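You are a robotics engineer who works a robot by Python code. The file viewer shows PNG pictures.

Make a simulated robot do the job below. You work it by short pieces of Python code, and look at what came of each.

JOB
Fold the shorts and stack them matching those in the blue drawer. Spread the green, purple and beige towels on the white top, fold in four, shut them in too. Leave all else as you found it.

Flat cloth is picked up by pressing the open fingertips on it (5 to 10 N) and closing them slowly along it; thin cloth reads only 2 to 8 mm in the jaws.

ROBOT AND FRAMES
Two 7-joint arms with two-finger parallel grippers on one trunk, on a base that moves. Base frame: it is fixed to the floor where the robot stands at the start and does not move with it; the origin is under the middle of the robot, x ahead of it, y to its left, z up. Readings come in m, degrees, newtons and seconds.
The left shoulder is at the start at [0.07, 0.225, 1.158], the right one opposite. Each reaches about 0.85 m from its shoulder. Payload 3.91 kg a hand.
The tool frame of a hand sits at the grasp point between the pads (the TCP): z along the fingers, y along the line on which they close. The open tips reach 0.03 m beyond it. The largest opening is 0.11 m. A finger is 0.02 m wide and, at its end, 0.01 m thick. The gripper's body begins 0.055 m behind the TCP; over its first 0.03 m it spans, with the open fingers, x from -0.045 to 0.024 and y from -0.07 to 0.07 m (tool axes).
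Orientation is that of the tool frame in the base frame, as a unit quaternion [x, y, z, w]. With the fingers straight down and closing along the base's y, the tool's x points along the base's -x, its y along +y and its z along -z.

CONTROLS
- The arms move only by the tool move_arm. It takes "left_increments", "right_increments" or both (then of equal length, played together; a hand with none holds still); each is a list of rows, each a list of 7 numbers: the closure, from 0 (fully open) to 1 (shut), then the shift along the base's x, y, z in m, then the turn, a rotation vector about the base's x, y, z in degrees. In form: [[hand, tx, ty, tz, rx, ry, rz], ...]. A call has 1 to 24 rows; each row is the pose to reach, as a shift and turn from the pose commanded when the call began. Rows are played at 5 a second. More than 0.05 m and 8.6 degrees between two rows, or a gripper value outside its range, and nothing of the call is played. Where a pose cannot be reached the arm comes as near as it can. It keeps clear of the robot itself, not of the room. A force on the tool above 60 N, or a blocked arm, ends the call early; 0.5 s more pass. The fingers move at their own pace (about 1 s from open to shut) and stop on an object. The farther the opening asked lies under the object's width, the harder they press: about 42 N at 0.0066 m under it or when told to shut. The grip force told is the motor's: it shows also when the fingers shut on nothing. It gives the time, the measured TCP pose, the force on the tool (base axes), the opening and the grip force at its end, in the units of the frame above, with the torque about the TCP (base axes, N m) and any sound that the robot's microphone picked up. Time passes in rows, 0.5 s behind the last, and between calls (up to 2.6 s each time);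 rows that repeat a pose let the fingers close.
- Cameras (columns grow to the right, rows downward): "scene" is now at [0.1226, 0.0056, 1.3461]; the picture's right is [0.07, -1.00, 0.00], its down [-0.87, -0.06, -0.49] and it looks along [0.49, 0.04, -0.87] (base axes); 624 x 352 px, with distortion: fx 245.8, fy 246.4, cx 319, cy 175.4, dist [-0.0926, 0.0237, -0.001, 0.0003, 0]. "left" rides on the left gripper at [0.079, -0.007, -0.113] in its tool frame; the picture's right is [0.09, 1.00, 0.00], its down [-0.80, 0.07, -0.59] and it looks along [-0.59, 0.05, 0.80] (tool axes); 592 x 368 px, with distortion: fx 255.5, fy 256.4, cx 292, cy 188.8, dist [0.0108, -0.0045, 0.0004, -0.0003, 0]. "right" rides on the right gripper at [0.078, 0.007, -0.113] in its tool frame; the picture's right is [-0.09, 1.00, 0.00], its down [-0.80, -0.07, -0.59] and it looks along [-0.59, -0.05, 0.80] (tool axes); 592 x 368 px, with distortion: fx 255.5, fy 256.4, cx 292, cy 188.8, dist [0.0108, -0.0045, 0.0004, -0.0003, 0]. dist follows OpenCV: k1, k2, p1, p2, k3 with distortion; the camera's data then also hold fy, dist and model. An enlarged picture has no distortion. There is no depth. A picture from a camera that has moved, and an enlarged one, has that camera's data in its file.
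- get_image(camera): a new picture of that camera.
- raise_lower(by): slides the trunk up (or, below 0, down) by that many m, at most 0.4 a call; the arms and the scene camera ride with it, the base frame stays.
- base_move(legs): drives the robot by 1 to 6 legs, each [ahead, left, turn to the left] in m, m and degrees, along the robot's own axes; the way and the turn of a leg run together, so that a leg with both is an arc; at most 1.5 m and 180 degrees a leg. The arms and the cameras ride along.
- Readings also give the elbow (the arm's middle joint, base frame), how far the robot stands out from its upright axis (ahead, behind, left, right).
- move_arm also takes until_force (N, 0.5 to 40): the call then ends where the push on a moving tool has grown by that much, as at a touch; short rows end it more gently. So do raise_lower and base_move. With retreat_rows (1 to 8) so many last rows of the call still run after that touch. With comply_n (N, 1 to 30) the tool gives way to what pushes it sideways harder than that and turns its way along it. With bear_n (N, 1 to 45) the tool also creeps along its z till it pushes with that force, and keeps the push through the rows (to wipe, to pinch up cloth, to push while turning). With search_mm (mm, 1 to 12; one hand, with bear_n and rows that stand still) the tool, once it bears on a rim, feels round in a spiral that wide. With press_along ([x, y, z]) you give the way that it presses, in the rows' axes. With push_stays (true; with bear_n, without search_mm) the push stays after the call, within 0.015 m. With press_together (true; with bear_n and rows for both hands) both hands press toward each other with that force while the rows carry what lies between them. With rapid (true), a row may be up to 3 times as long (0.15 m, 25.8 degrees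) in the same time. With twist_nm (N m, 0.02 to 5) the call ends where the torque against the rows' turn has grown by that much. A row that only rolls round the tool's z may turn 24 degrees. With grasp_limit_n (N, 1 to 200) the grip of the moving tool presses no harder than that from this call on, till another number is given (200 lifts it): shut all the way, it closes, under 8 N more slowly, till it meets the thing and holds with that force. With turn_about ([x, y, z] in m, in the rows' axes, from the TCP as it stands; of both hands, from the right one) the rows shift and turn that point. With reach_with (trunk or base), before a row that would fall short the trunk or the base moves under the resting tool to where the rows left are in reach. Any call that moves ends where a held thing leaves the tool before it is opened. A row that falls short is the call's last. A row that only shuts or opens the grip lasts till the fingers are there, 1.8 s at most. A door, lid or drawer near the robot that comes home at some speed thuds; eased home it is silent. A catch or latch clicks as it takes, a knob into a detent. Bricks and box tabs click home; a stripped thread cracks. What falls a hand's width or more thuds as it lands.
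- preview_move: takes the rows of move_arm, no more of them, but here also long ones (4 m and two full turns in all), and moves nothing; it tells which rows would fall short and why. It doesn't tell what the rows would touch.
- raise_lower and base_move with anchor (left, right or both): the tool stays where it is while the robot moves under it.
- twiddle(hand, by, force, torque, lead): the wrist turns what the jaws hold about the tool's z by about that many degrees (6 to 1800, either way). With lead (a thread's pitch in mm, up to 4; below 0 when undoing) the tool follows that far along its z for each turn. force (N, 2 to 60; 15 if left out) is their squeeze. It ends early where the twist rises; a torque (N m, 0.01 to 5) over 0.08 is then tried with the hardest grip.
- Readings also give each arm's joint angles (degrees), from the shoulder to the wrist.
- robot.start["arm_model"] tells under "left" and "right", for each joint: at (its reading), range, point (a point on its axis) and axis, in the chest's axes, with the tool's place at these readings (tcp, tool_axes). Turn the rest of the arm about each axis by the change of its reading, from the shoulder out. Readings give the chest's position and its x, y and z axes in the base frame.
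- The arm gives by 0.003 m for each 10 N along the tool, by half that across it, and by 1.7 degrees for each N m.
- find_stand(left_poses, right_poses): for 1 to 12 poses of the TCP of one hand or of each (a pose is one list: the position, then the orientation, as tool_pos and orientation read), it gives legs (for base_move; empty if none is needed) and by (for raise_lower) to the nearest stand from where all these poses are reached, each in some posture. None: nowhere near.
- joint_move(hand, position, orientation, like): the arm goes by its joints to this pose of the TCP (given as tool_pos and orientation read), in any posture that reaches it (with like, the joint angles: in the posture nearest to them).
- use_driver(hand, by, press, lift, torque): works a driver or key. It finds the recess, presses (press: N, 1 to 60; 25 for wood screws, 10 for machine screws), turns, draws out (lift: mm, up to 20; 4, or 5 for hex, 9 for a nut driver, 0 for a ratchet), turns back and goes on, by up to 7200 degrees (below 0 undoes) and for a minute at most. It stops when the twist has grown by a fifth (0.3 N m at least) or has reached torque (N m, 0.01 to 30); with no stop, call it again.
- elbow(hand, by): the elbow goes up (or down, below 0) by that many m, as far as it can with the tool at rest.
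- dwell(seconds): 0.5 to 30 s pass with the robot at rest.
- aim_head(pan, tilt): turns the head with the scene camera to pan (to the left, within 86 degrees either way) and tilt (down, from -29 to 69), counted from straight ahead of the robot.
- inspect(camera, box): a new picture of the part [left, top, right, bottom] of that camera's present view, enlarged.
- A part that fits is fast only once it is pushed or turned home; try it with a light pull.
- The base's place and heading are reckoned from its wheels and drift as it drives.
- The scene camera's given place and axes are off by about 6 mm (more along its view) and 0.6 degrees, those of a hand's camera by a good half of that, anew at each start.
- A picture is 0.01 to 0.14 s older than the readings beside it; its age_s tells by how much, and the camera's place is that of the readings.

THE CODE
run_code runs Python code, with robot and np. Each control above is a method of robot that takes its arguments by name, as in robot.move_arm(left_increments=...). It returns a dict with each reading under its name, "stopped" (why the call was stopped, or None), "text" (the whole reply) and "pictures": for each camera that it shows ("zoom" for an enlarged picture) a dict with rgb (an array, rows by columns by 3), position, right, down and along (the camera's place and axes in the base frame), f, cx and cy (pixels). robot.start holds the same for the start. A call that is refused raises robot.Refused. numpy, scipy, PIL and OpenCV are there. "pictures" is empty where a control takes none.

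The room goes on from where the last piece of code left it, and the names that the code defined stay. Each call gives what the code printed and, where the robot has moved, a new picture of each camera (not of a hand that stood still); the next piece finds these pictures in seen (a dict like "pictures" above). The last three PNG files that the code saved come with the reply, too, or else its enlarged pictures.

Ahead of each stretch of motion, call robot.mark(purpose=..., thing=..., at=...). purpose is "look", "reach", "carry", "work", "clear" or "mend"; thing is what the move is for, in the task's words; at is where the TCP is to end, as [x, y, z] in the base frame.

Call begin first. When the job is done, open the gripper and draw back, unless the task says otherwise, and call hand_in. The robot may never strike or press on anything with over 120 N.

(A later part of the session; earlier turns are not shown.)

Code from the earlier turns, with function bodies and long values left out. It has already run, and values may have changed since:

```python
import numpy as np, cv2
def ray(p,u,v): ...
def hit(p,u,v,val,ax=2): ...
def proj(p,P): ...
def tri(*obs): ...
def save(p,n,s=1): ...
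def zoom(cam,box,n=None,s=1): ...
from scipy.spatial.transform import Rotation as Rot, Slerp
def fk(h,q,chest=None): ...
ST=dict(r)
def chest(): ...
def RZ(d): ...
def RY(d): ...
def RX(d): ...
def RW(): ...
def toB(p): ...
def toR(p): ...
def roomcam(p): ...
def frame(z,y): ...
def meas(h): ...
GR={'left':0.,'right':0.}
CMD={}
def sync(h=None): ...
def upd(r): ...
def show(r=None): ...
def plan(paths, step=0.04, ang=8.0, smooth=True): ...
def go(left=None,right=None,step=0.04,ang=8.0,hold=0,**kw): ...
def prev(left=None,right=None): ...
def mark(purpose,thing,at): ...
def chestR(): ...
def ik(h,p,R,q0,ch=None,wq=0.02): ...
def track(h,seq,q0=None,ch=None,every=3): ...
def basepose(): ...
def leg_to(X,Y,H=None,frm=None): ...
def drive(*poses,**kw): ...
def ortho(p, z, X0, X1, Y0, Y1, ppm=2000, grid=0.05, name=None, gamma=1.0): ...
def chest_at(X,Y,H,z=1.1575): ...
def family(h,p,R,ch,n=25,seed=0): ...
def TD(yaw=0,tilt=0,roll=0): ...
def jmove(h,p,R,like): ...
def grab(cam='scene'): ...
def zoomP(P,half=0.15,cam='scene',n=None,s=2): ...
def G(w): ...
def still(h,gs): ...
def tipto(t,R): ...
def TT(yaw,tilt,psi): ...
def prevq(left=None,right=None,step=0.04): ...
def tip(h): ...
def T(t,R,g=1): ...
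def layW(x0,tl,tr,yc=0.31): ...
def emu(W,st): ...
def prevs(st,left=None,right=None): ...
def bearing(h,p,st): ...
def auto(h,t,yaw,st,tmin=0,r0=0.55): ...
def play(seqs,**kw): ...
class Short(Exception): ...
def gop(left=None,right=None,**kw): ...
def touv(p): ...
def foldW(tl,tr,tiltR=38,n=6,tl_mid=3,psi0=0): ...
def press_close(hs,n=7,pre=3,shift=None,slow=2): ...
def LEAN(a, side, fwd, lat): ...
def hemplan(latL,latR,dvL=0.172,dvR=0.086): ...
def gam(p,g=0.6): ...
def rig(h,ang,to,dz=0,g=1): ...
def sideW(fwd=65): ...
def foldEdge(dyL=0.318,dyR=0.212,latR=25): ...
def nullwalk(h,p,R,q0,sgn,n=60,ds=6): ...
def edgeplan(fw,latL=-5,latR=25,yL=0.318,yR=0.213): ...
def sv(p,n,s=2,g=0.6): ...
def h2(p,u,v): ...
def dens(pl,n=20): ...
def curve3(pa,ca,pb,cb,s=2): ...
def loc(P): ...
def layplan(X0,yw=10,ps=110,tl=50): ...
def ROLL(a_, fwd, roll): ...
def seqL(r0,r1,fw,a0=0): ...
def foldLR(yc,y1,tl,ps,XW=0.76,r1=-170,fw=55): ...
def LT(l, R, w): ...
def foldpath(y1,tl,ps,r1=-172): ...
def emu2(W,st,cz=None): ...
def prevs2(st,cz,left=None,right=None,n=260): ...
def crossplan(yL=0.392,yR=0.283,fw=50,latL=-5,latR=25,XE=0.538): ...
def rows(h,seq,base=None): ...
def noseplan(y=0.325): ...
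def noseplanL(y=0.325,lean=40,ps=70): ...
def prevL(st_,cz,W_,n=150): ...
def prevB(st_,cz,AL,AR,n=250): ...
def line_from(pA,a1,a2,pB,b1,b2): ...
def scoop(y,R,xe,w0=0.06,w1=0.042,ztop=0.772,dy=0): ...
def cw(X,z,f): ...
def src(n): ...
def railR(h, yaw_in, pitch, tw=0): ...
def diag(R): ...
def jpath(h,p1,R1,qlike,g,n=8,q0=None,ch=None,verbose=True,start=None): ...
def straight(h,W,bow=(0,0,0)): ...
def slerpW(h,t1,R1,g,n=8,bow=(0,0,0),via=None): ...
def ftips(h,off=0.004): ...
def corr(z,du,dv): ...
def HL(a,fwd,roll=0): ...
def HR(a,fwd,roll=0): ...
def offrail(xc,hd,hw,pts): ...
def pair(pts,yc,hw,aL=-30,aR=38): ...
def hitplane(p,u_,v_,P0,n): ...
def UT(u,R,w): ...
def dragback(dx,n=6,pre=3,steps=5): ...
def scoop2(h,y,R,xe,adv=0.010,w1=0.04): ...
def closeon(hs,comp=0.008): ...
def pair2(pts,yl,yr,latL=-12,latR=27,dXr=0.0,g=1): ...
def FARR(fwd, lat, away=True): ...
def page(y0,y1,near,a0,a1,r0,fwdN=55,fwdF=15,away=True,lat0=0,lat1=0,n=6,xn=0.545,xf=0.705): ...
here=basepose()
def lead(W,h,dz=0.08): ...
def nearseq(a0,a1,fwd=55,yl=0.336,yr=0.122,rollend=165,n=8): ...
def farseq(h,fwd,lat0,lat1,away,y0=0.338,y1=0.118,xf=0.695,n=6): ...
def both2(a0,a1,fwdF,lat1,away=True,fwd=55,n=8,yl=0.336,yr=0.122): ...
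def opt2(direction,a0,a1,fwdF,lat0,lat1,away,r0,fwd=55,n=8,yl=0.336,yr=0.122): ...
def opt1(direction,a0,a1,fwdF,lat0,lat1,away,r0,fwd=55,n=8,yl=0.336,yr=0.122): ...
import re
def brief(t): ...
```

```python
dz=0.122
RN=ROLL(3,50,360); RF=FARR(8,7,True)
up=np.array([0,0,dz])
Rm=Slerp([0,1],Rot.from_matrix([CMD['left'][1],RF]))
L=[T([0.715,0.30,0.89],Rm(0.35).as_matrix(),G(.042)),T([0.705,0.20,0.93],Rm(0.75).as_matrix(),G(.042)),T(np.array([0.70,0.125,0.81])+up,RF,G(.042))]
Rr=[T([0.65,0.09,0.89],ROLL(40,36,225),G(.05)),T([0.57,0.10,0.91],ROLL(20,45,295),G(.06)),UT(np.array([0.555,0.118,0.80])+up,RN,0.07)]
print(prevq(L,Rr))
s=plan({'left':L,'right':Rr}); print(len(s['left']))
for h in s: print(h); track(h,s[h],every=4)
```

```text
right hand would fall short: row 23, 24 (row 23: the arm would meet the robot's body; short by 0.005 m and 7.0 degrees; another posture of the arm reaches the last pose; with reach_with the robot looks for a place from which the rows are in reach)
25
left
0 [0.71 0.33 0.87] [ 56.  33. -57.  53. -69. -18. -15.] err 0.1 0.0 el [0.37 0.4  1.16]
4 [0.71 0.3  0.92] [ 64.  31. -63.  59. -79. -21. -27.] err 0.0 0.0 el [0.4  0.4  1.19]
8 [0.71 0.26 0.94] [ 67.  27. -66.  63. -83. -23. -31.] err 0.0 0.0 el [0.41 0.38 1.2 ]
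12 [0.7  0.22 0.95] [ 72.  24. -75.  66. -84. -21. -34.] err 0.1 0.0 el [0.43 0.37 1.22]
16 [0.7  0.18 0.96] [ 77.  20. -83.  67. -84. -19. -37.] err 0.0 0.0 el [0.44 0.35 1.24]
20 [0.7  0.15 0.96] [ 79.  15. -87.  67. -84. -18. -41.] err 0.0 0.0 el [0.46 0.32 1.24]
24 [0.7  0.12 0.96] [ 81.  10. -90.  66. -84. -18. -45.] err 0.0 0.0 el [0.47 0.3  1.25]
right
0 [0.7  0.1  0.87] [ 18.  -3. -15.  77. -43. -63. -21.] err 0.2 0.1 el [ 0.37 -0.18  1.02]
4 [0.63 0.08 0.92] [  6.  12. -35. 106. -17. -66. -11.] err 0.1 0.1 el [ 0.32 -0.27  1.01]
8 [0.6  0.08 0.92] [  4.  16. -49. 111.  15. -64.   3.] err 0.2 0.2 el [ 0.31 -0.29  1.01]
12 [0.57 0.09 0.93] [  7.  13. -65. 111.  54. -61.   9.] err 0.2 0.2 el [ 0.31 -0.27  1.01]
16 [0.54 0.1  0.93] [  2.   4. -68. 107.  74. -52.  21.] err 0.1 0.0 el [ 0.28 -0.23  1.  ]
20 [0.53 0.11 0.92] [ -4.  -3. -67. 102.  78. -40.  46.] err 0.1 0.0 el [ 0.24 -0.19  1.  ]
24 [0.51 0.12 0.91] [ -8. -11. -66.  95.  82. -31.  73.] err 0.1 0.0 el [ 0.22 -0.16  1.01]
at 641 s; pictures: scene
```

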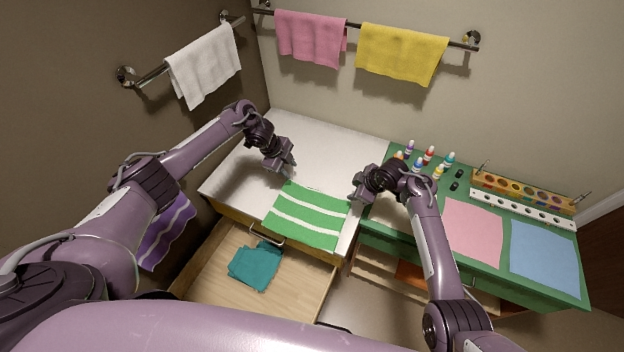

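```python
def fullprev(L,Rr,extraL,extraR):
    a={'left_increments':rows('left',L+extraL),'right_increments':rows('right',Rr+extraR)}
    return brief(robot.preview_move(**a)['text'].replace('hand would fall short',''))
cands={
'A':[T([0.66,0.10,0.88],ROLL(45,45,200),G(.05)),T([0.60,0.11,0.90],ROLL(40,58,275),G(.06)),T([0.56,0.11,0.90],ROLL(25,56,345),G(.07))],
'B':[T([0.64,0.10,0.88],ROLL(30,50,185),G(.05)),T([0.58,0.10,0.90],ROLL(15,60,260),G(.06)),T([0.55,0.11,0.90],ROLL(10,56,330),G(.07))],
'C':[T([0.66,0.10,0.88],ROLL(50,45,200),G(.05)),T([0.62,0.11,0.90],ROLL(50,68,280),G(.06)),T([0.57,0.11,0.90],ROLL(35,62,350),G(.07))]}
for k,W in cands.items():
  for a0 in(3,12):
    RN=ROLL(a0,50,360)
    Rr=W+[UT(np.array([0.555,0.118,0.80])+up,RN,0.07)]
    s=plan({'right':Rr})['right']
    q=np.array(ST['right_joint angles'])
    for p_,R_,g_ in s: q,e,ea,P=ik('right',p_,R_,q,None,0.2)
    print(k,a0,len(s),q.round(0),P[3].round(2),prevq(None,Rr)[:120])
```

```text
A 3 29 [-27. -23. -52.  99.  63. -14.  62.] [ 0.13 -0.12  1.05] every row is in reach
A 12 28 [-35. -23. -46. 106.  49. -16.  54.] [ 0.1  -0.12  1.07] every row is in reach
B 3 30 [-18. -17. -58.  97.  73. -21.  67.] [ 0.17 -0.14  1.03] right hand would fall short: row 23, 24 (row 23: the arm would meet the robot's body; short by 0.002 m and 3.0 degrees; 
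B 12 29 [-19. -10. -57. 104.  65. -27.  65.] [ 0.17 -0.17  1.02] every row is in reach
C 3 30 [-27. -23. -52.  99.  63. -14.  62.] [ 0.13 -0.12  1.05] every row is in reach
C 12 29 [-35. -23. -46. 107.  49. -16.  54.] [ 0.1  -0.12  1.07] every row is in reach
at 641 s; pictures: scene
```

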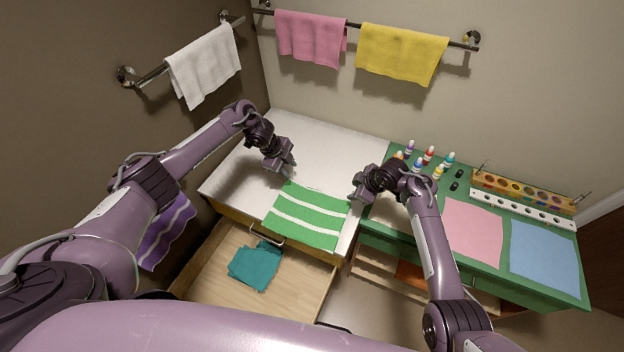

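```python
for cz in(1.2,1.17,1.14):
    o=[]
    for a0,fwd in((30,55),(38,55),(45,55),(38,62),(38,48)):
        o.append(brief(prevs2(here,cz,*opt1(1,a0,8,8,-7,12,True,180,fwd=fwd,yr=0.120,yl=0.337),2000)))
    print(cz,o)
```

```text
1.2 ["r3,4,5,6:ot's body", 'OK', 'OK', "r3,4:ot's body", "r3,4:ot's body"]
1.17 ["r3,4,5:ot's body", 'OK', 'OK', 'OK', 'OK']
1.14 ["r3:ot's body", 'OK', 'OK', 'OK', 'OK']
at 641 s; pictures: scene
```

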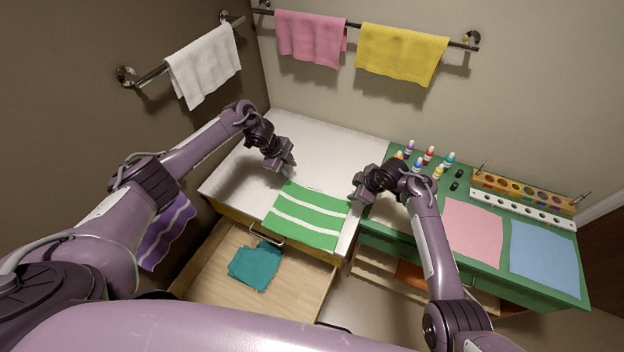

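```python
for cz in(1.17,1.15):
    o=[]
    for a0,a1,lat1 in((37,0,12),(37,-12,12),(37,-22,12),(37,-12,22),(37,-12,30),(34,-12,12)):
        o.append(brief(prevs2(here,cz,*opt1(1,a0,a1,8,-7,lat1,True,180,fwd=55,yr=0.120,yl=0.337),2000)))
    print(cz,o)
dz=0.14; up=np.array([0,0,dz])
RN=ROLL(37,55,180); RF=FARR(8,-7,True)
Rm=Slerp([0,1],Rot.from_matrix([CMD['left'][1],RF]))
L=[T([0.71,0.34,0.89],Rm(0.5).as_matrix(),G(.042)),T(np.array([0.697,0.34,0.805])+up,RF,G(.042))]
Rr=[T([0.63,0.20,0.90],ROLL(50,42,180),G(.05)),LT(np.array([0.512,0.322,0.765])+up,RN,0.06)]
print(prevq(L,Rr))
s=plan({'left':L,'right':Rr}); print(len(s['left']))
for h in s: print(h); track(h,s[h],every=4)
```

```text
1.17 ['OK', 'OK', 'r13,14:t its end', 'OK', 'OK', 'OK']
1.15 ['OK', 'OK', 'r13,14:t its end', 'OK', 'OK', 'OK']
every row is in reach
13
left
0 [0.71 0.34 0.87] [ 55.  34. -56.  52. -68. -16. -16.] err 0.1 0.1 el [0.37 0.41 1.16]
4 [0.71 0.34 0.9 ] [ 61.  36. -61.  55. -73. -14. -35.] err 0.0 0.0 el [0.37 0.42 1.18]
8 [0.7  0.34 0.94] [ 66.  38. -65.  60. -78. -12. -56.] err 0.0 0.0 el [0.38 0.42 1.21]
12 [0.69 0.34 0.97] [ 71.  40. -69.  66. -82. -11. -79.] err 0.0 0.0 el [0.38 0.43 1.23]
right
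0 [0.7  0.11 0.87] [ 23.  -4. -18.  71. -44. -60. -26.] err 0.1 0.1 el [ 0.39 -0.18  1.03]
4 [0.65 0.16 0.9 ] [ 22.   7. -42.  88. -32. -57. -37.] err 0.1 0.1 el [ 0.39 -0.23  1.03]
8 [0.58 0.23 0.93] [ 31.   9. -70.  94.  -4. -59. -43.] err 0.2 0.2 el [ 0.42 -0.22  1.05]
12 [0.51 0.32 0.95] [ 43.  -9. -98.  80.  27. -67. -36.] err 0.1 0.1 el [ 0.44 -0.12  1.08]
at 641 s; pictures: scene
```

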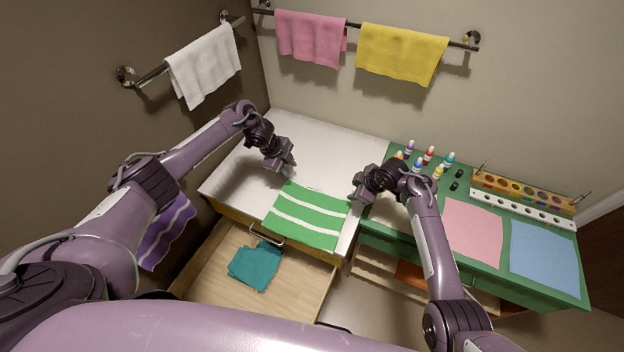

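```python
mark('reach','green towel',[0.51,0.32,0.78])
Rr=[T([0.63,0.20,0.89],ROLL(50,42,180),G(.05)),LT(np.array([0.504,0.316,0.740])+up,RN,0.06)]
r=gop(L,Rr)
r=upd(robot.raise_lower(by=-dz)); sync(); show(r)
for h in('left','right'): print(h,np.round(ftips(h,0),4))
pL=grab('left');pR=grab('right'); sv(pL,'l.png',2,0.9); sv(pR,'r.png',2,0.9)
im=ortho(pL,0.765,0.5,0.78,0.2,0.42,3000,0.02,'o.png')
```

```text
left p [0.6915 0.3436 0.8358] z [ 0.14 -0.12 -0.98] y [ 0.   -0.99  0.12] F [0.8, -1.3, 0.4] w 0.0401 gf 0.1 q [80.0, 42.2, -84.7, 69.6, -76.2, -2.0, -73.7] el [0.37 0.44 1.12]
right p [0.4984 0.3115 0.7823] z [ 0.65  0.49 -0.57] y [-0.46 -0.34 -0.82] F [2.0, 0.4, 4.0] w 0.06 gf 0.1 q [38.4, -9.4, -99.7, 78.2, 34.8, -63.3, -42.8] el [ 0.42 -0.13  0.93]
t 647.4 base [ 0.1491 -0.0201] 10.2 chest z 1.1597 [0.68, 0.26, 0.48, 0.29]
left [[0.6957 0.3598 0.8038]
 [0.6957 0.3201 0.8088]]
right [[0.5319 0.3366 0.7898]
 [0.5043 0.3162 0.7405]]
at 647 s; pictures: scene, right, left, l.png, r.png, o.png
```

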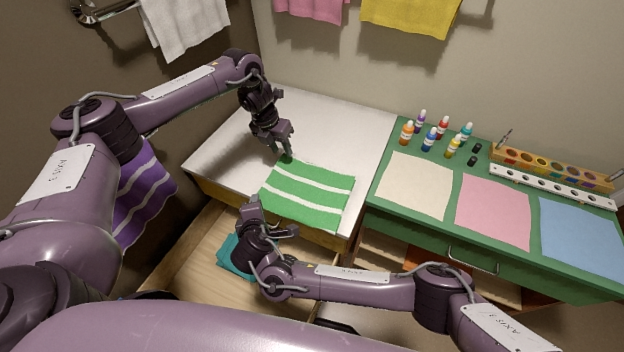

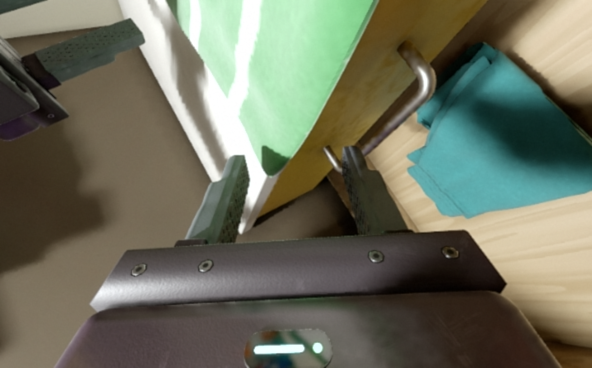

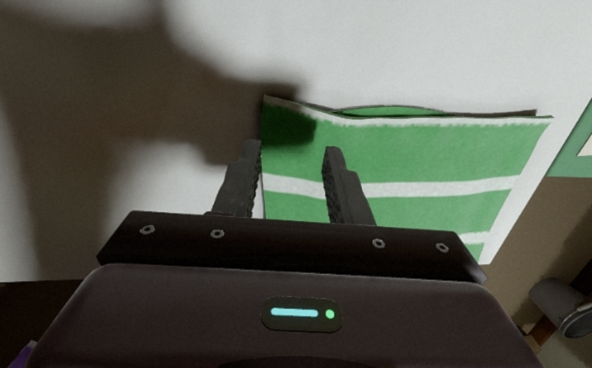

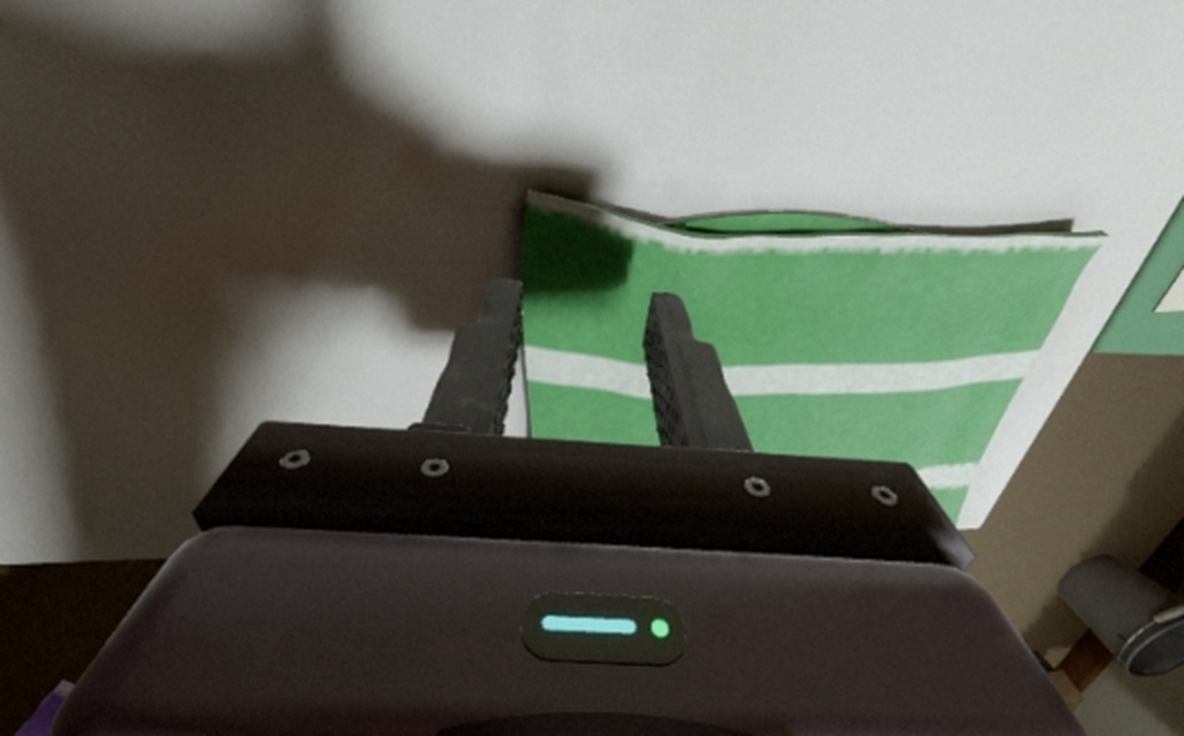

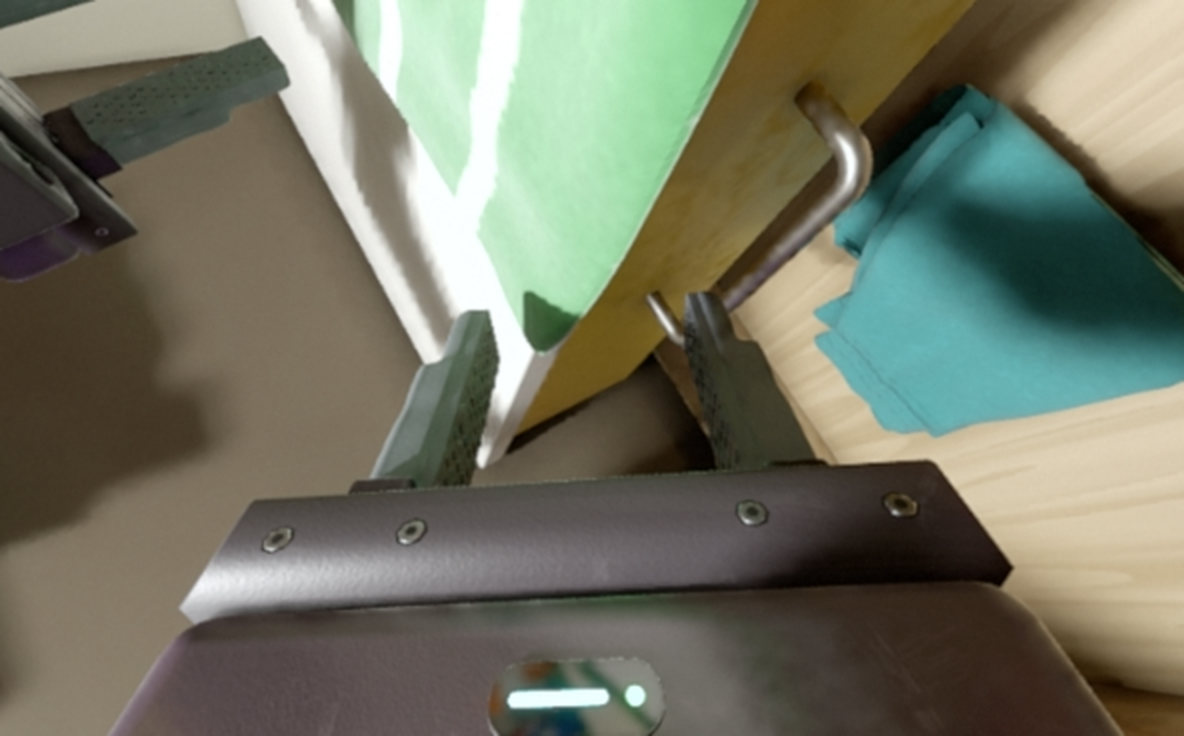

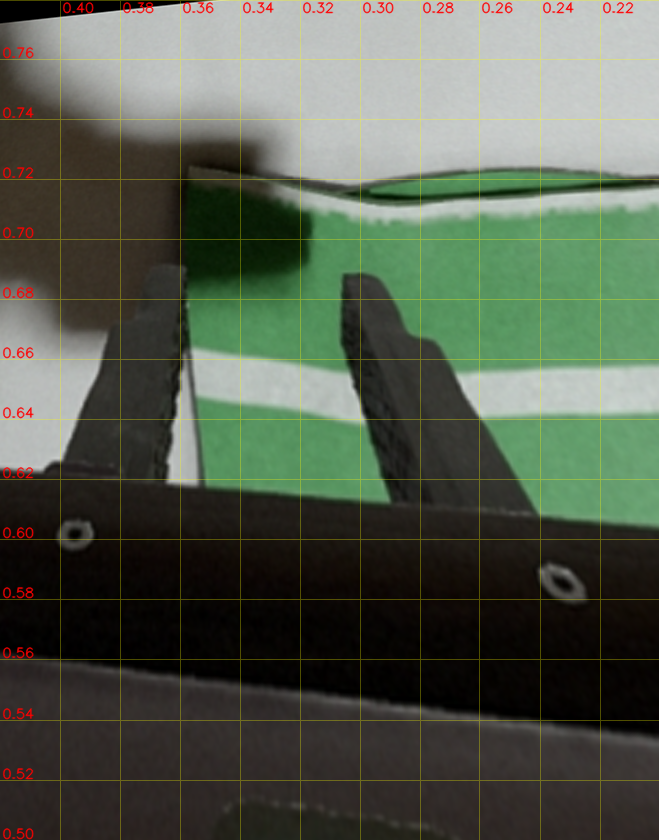

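```python
def OT(o,R,w,side):
    # waypoint from the inner edge of the fingertip on the +Y (side=1) or -Y side
    y=R[:,1]*np.sign(R[1,1])*side; return T(np.array(o,float)-y*w/2,R,G(w))
Rr=[LT([0.522,0.328,0.736],RN,0.06),LT([0.5285,0.331,0.748],RN,0.052),LT([0.5295,0.331,0.771],RN,0.044),LT([0.537,0.333,0.775],RN,0.04)]
L=[OT([0.696,0.3605,z],RF,0.04,1) for z in(0.79,0.778,0.768,0.764)]
r=gop(L,Rr,step=0.012); show(r)
zr=roomcam(zoom('right',(196,90,396,230),'zr.png',1))
zl=roomcam(zoom('left',(196,90,396,230),'zl.png',1))
```

```text
> left joints allow a turn about the tool's z of: [120.0, -260.0]
  > right joints allow a turn about the tool's z of: [0.0, -160.0]
left p [0.6923 0.344  0.7958] z [ 0.14 -0.12 -0.98] y [-0.   -0.99  0.12] F [1.1, -1.7, 3.5] w 0.0401 gf 0.1 q [76.3, 40.9, -86.0, 66.8, -71.5, -2.8, -75.8] el [0.38 0.43 1.1 ]
right p [0.5259 0.3256 0.8082] z [ 0.65  0.49 -0.58] y [-0.46 -0.34 -0.82] F [2.5, -1.9, 4.0] w 0.0397 gf 0.1 q [39.1, -10.5, -92.8, 77.3, 28.8, -63.3, -44.0] el [ 0.43 -0.12  0.93]
t 649.4 base [ 0.1491 -0.0201] 10.2 chest z 1.1596 [0.68, 0.26, 0.48, 0.29]
at 649 s; pictures: scene, right, left, zr.png, zl.png
```

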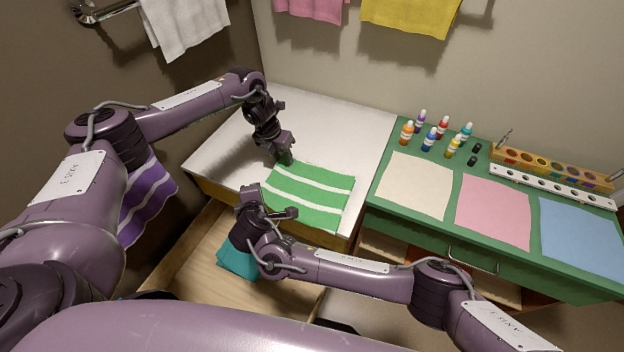

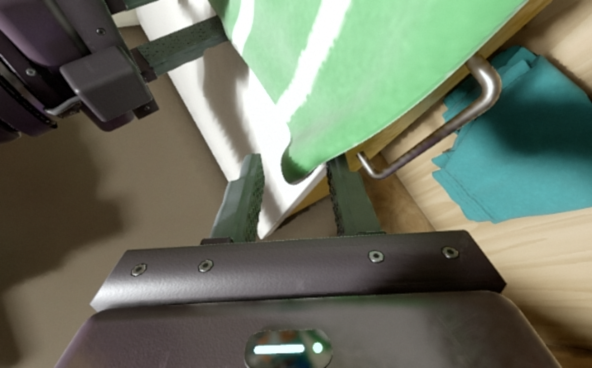

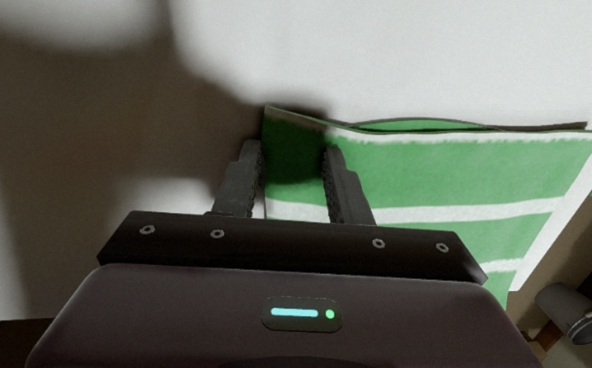

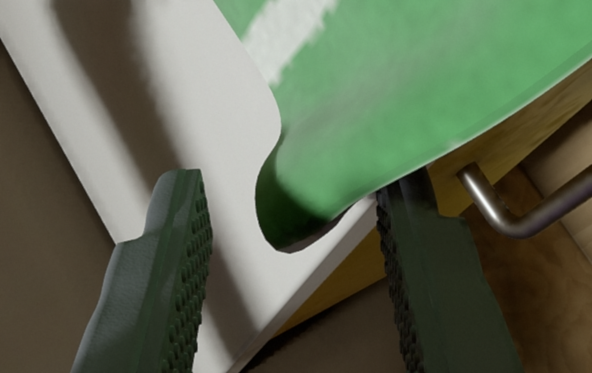

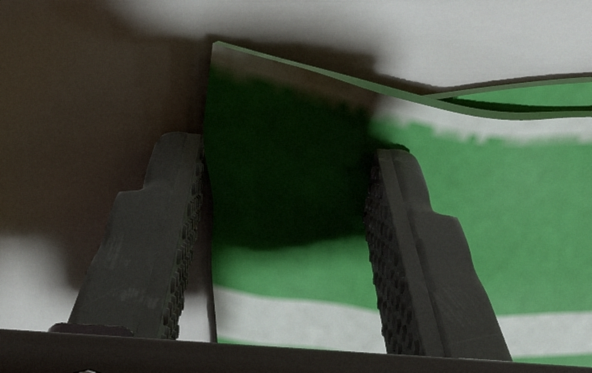

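```python
zT=roomcam(zoom('scene',(225,165,305,215),'zT.png',2))
zr=roomcam(zoom('right',(240,110,380,210),'zr.png',2))
print((proj(zr,ftips('right',0))*2).round(0),(proj(zT,ftips('right',0))*2).round(0))
p,R=meas('right'); lo=min(ftips('right',0),key=lambda a:a[2])
for a,b in((0.01,0),(-0.01,0),(0.01,-0.01),(-0.01,-0.01),(0.01,-0.02),(-0.01,-0.02)):
    print(a,b,(proj(zr,[lo+R[:,0]*a+R[:,2]*b])*2).round(0))
```

```text
[[223. 347.]
 [689. 311.]] [[478. 310.]
 [517. 493.]]
0.01 0 [[687. 202.]]
-0.01 0 [[691. 412.]]
0.01 -0.01 [[700. 257.]]
-0.01 -0.01 [[703. 475.]]
0.01 -0.02 [[714. 320.]]
-0.01 -0.02 [[716. 544.]]
at 649 s; pictures: zT.png, zr.png
```

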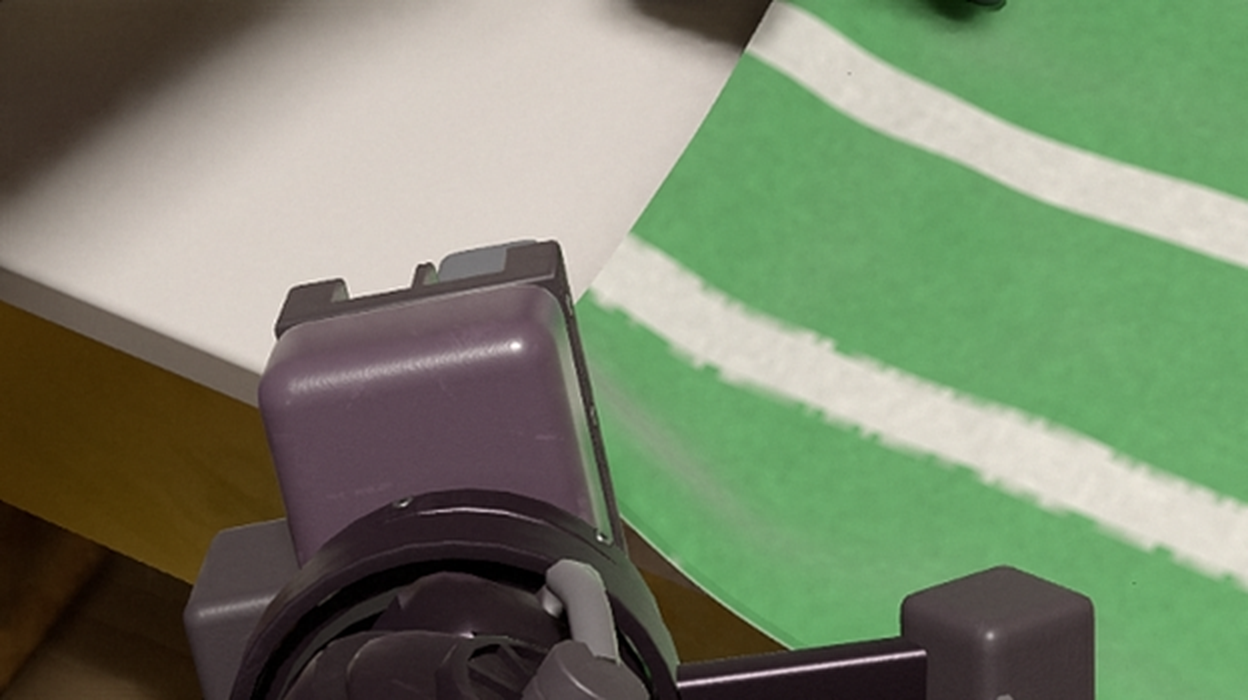

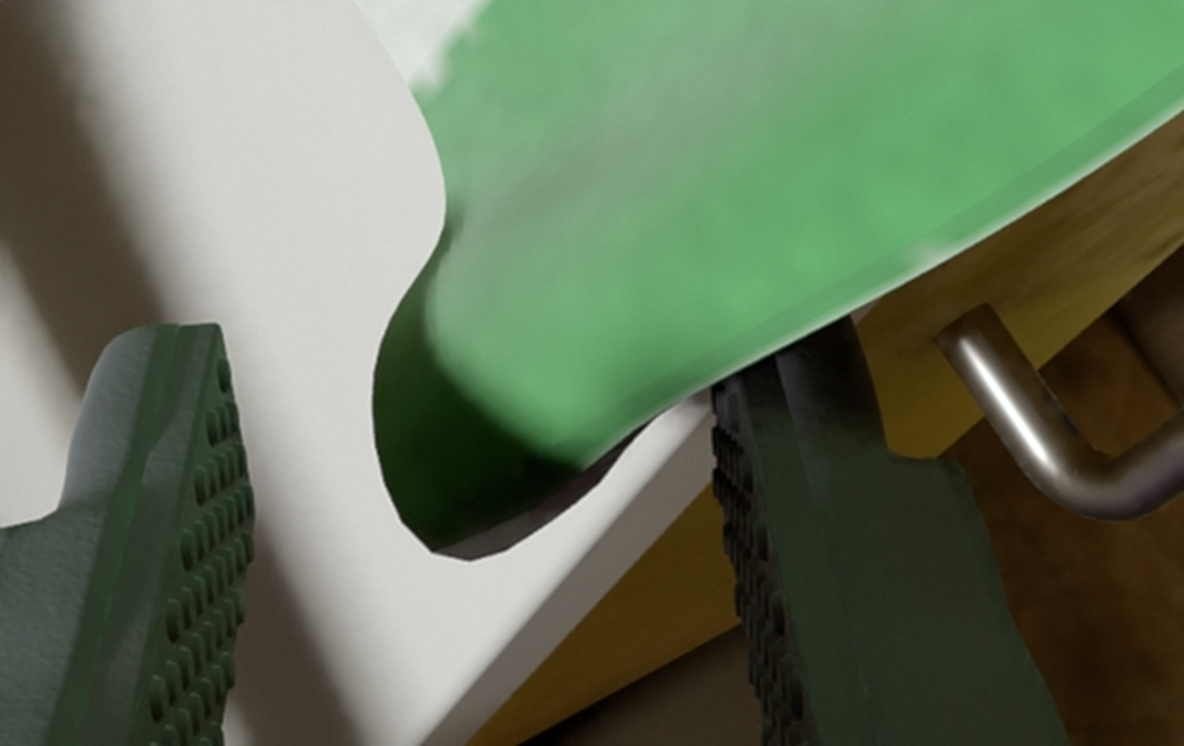

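```python
r=closeon(['right'],0.007)
def pinch(h,n=7,shift=(0,0,0),steps=5,pre=3):
    p,R=CMD[h]; g=GR[h]; d=np.array(shift,float)
    seq=[(p,R,g)]*pre+[(p+d*min(1,max(0,(i-0.5))/steps),R,g+(1-g)*min(1,i/steps) if i<steps else 1.0) for i in range(1,steps+3)]
    return play({h:seq},bear_n=n,press_along=[0,0,-1])
r=pinch('left',7,(0,-0.012,0)); show(r)
print(np.round(ftips('left',0),4))
zr=roomcam(zoom('right',(196,90,396,230),'zr.png',1))
zl=roomcam(zoom('left',(196,80,396,220),'zl.png',2))
pR=grab('right'); zr2=roomcam(zoom('right',(120,0,300,120),'zr2.png',1))
```

```text
> left joints allow a turn about the tool's z of: [120.0, -250.0]
left p [0.6924 0.3333 0.7952] z [ 0.14 -0.12 -0.98] y [-0.   -0.99  0.12] F [0.8, 1.8, 8.0] w 0.0081 gf 42.2 q [76.0, 40.2, -85.8, 67.6, -71.5, -3.5, -74.4] el [0.38 0.43 1.1 ]
right p [0.523  0.3226 0.8019] z [ 0.65  0.49 -0.57] y [-0.46 -0.35 -0.82] F [3.9, 0.3, 2.5] w 0.0043 gf 42.3 q [39.0, -10.1, -94.1, 77.2, 29.7, -62.9, -43.7] el [ 0.43 -0.12  0.93]
t 653.6 base [ 0.1491 -0.0201] 10.2 chest z 1.1596 [0.68, 0.26, 0.47, 0.29]
[[0.6966 0.3336 0.7652]
 [0.6966 0.3256 0.7662]]
at 654 s; pictures: scene, right, left, zr.png, zl.png, zr2.png
```

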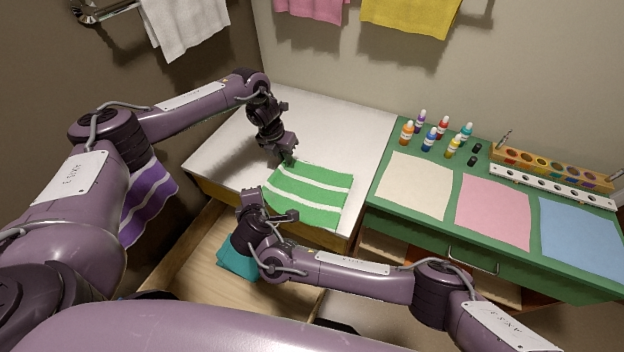

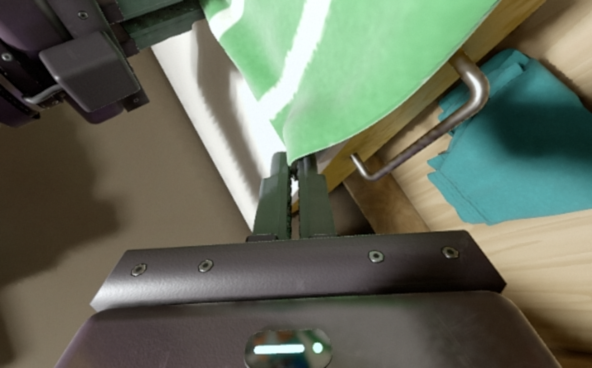

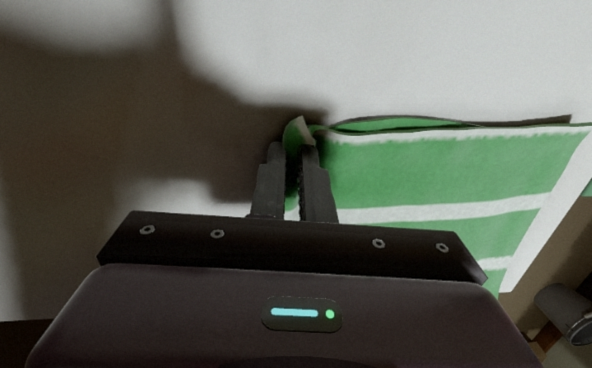

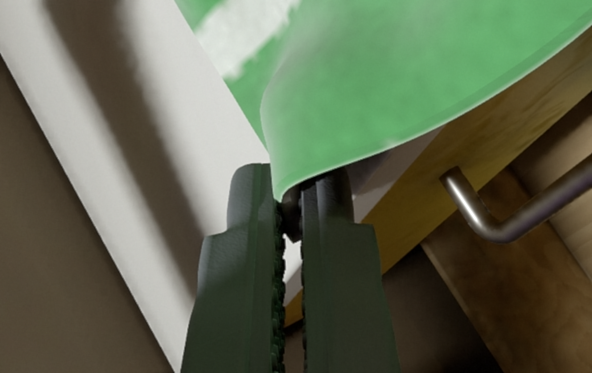

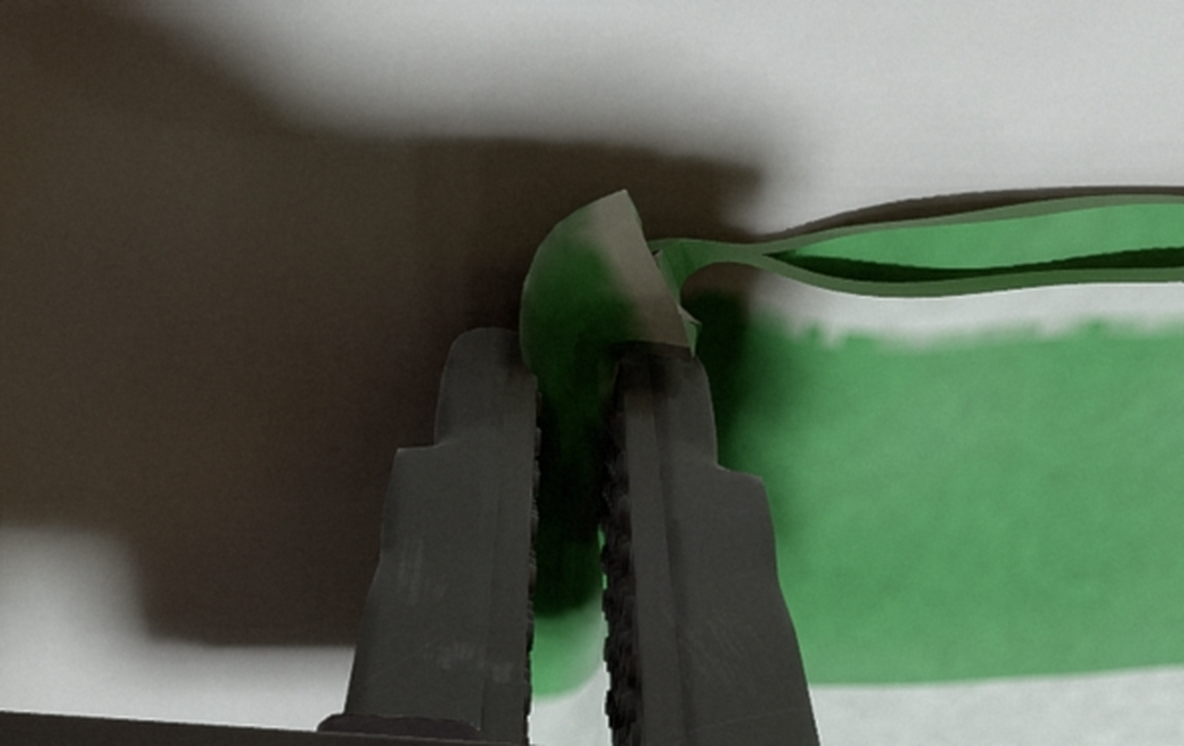

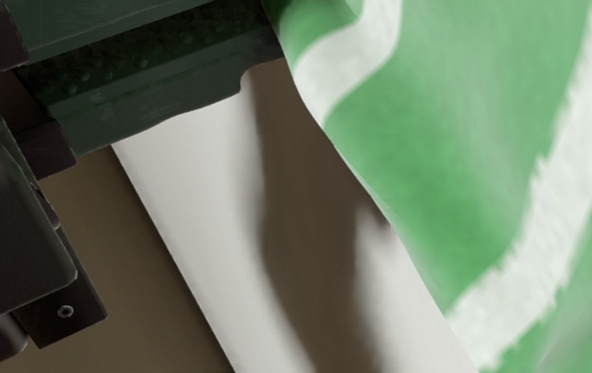

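```python
zT=zoomP([0.62,0.23,0.76],0.17,n='zT.png')
im=ortho(zT,0.766,0.48,0.8,0.03,0.42,2500,0.05,'o.png')
print(tip('left'),tip('right'))
def turn(tN0,tN1,tF0,tF1,a0,a1,lat0,lat1,fwdN=55,fwdF=8,roll=168,hk=0.85,n=10,upto=1.0,frm=0.0):
    N=[];F=[]
    for i in range(1,n+1):
        a=i/n
        if a>upto+1e-6 or a<=frm+1e-6: continue
        th=np.pi*a; b=(1-np.cos(th))/2
        for W,t0,t1,R in((N,tN0,tN1,ROLL(a0+(a1-a0)*a,fwdN,180+roll*a)),(F,tF0,tF1,FARR(fwdF,lat0+(lat1-lat0)*a,True))):
            t0=np.array(t0);t1=np.array(t1); r_=abs(t0[1]-t1[1])/2
            W.append(T(t0+(t1-t0)*b+[0,0,hk*r_*np.sin(th)],R,1))
    return F,N
tN0=tip('right');tF0=tip('left')
L,Rr=turn(tN0,[0.540,0.118,0.783],tF0,[0.697,0.150,0.780],37,-10,-7,30)
print(prevq(L,Rr))
s=plan({'left':L,'right':Rr}); print(len(s['left']))
for h in s: print(h); track(h,s[h],every=4)
```

```text
[0.6966 0.3296 0.7657] [0.543  0.3375 0.7856]
every row is in reach
25
left
0 [0.69 0.33 0.8 ] [ 77.  39. -86.  68. -73.  -5. -73.] err 0.0 0.0 el [0.38 0.43 1.11]
4 [0.69 0.31 0.84] [ 82.  37. -86.  72. -79. -10. -67.] err 0.0 0.0 el [0.39 0.42 1.12]
8 [0.69 0.27 0.87] [ 87.  31. -90.  75. -84. -12. -57.] err 0.1 0.1 el [0.42 0.4  1.14]
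12 [0.69 0.23 0.88] [  94.   22. -102.   76.  -84.   -8.  -47.] err 0.0 0.0 el [0.44 0.36 1.18]
16 [0.69 0.18 0.87] [  97.   10. -109.   72.  -84.   -6.  -39.] err 0.0 0.0 el [0.47 0.3  1.19]
20 [0.69 0.15 0.84] [  95.   -2. -116.   65.  -84.   -4.  -36.] err 0.1 0.0 el [0.48 0.24 1.18]
24 [0.69 0.14 0.81] [  90.  -11. -122.   54.  -84.   -5.  -36.] err 0.1 0.0 el [0.48 0.19 1.15]
right
0 [0.52 0.32 0.81] [ 38. -11. -93.  77.  34. -65. -41.] err 0.0 0.0 el [ 0.42 -0.12  0.93]
4 [0.52 0.31 0.86] [ 40. -15. -95.  79.  56. -74. -29.] err 0.1 0.1 el [ 0.42 -0.1   0.94]
8 [0.52 0.27 0.89] [  55.  -18. -108.   81.   84.  -93.  -11.] err 0.6 0.3 el [ 0.46 -0.08  0.99]
12 [0.52 0.22 0.89] [  75.  -17. -122.   91.   84. -114.   38.] err 0.2 0.1 el [ 0.51 -0.08  1.07]
16 [0.52 0.17 0.88] [  74.   -8. -121.  101.   63. -115.   88.] err 0.4 0.2 el [ 0.52 -0.12  1.07]
20 [0.52 0.13 0.84] [  68.   -3. -120.  103.   48. -115.  132.] err 0.3 0.2 el [ 0.52 -0.15  1.04]
24 [0.52 0.12 0.8 ] [  61.   -3. -121.   96.   43. -115.  167.] err 0.2 0.1 el [ 0.51 -0.15  1.01]
at 654 s; pictures: scene, zT.png, o.png
```

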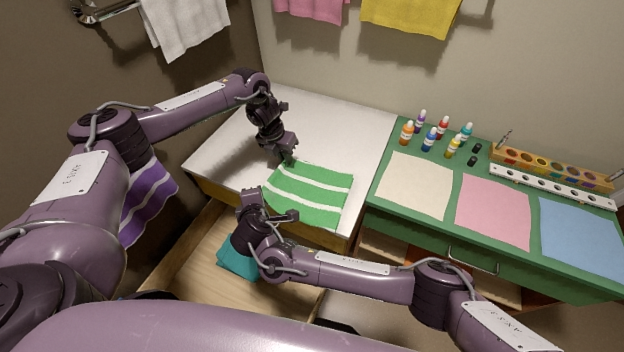

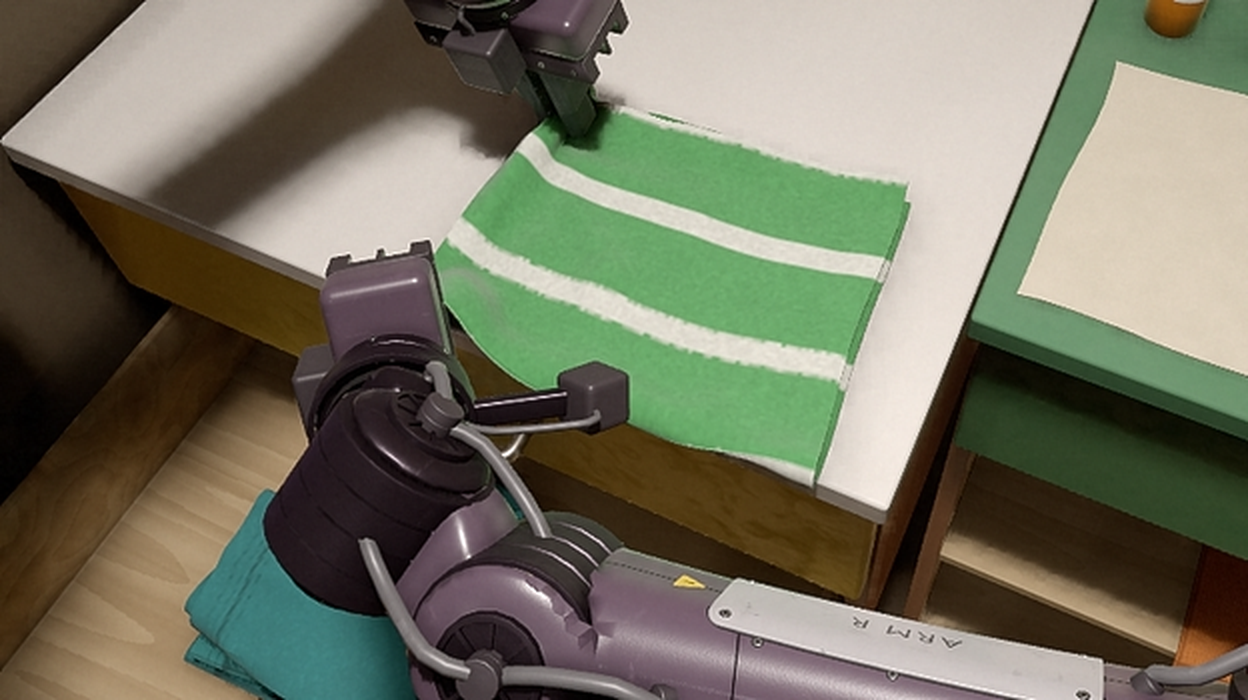

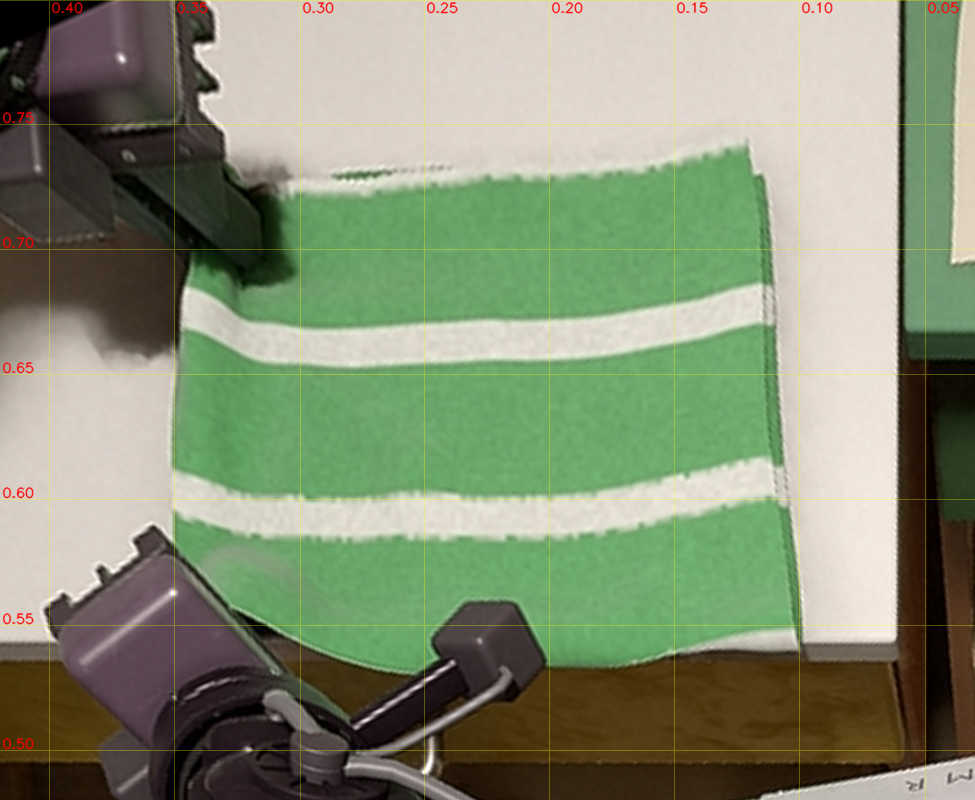

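```python
mark('work','green towel',[0.53,0.115,0.80])
L,Rr=turn(tN0,[0.546,0.116,0.783],tF0,[0.699,0.152,0.780],37,-3,-7,30,roll=166,n=20,upto=0.85)
r=gop(L,Rr); show(r)
zT=zoomP([0.62,0.2,0.76],0.17,n='zT.png')
pL=grab('left');pR=grab('right'); sv(pL,'l.png',2,0.9); sv(pR,'r.png',2,0.9)
```

```text
> left joints allow a turn about the tool's z of: [150.0, -200.0]
  > right joints allow a turn about the tool's z of: [50.0, -120.0]
left p [0.6934 0.1462 0.838 ] z [ 0.13  0.41 -0.9 ] y [-0.   -0.91 -0.41] F [-4.5, 1.0, 1.1] w 0.0074 gf 38.8 q [100.1, -4.9, -124.8, 66.8, -78.4, 4.3, -31.7] el [0.48 0.23 1.2 ]
right p [0.5239 0.1248 0.8429] z [ 0.82  0.04 -0.57] y [0.41 0.65 0.64] F [7.6, 0.3, 3.6] w 0.0041 gf 42.2 q [71.8, -1.7, -125.3, 105.8, 55.3, -111.8, 127.2] el [ 0.53 -0.15  1.06]
t 658.3 base [ 0.1491 -0.0201] 10.2 chest z 1.1596 [0.64, 0.26, 0.29, 0.29]
at 658 s; pictures: scene, right, left, zT.png, l.png, r.png
```

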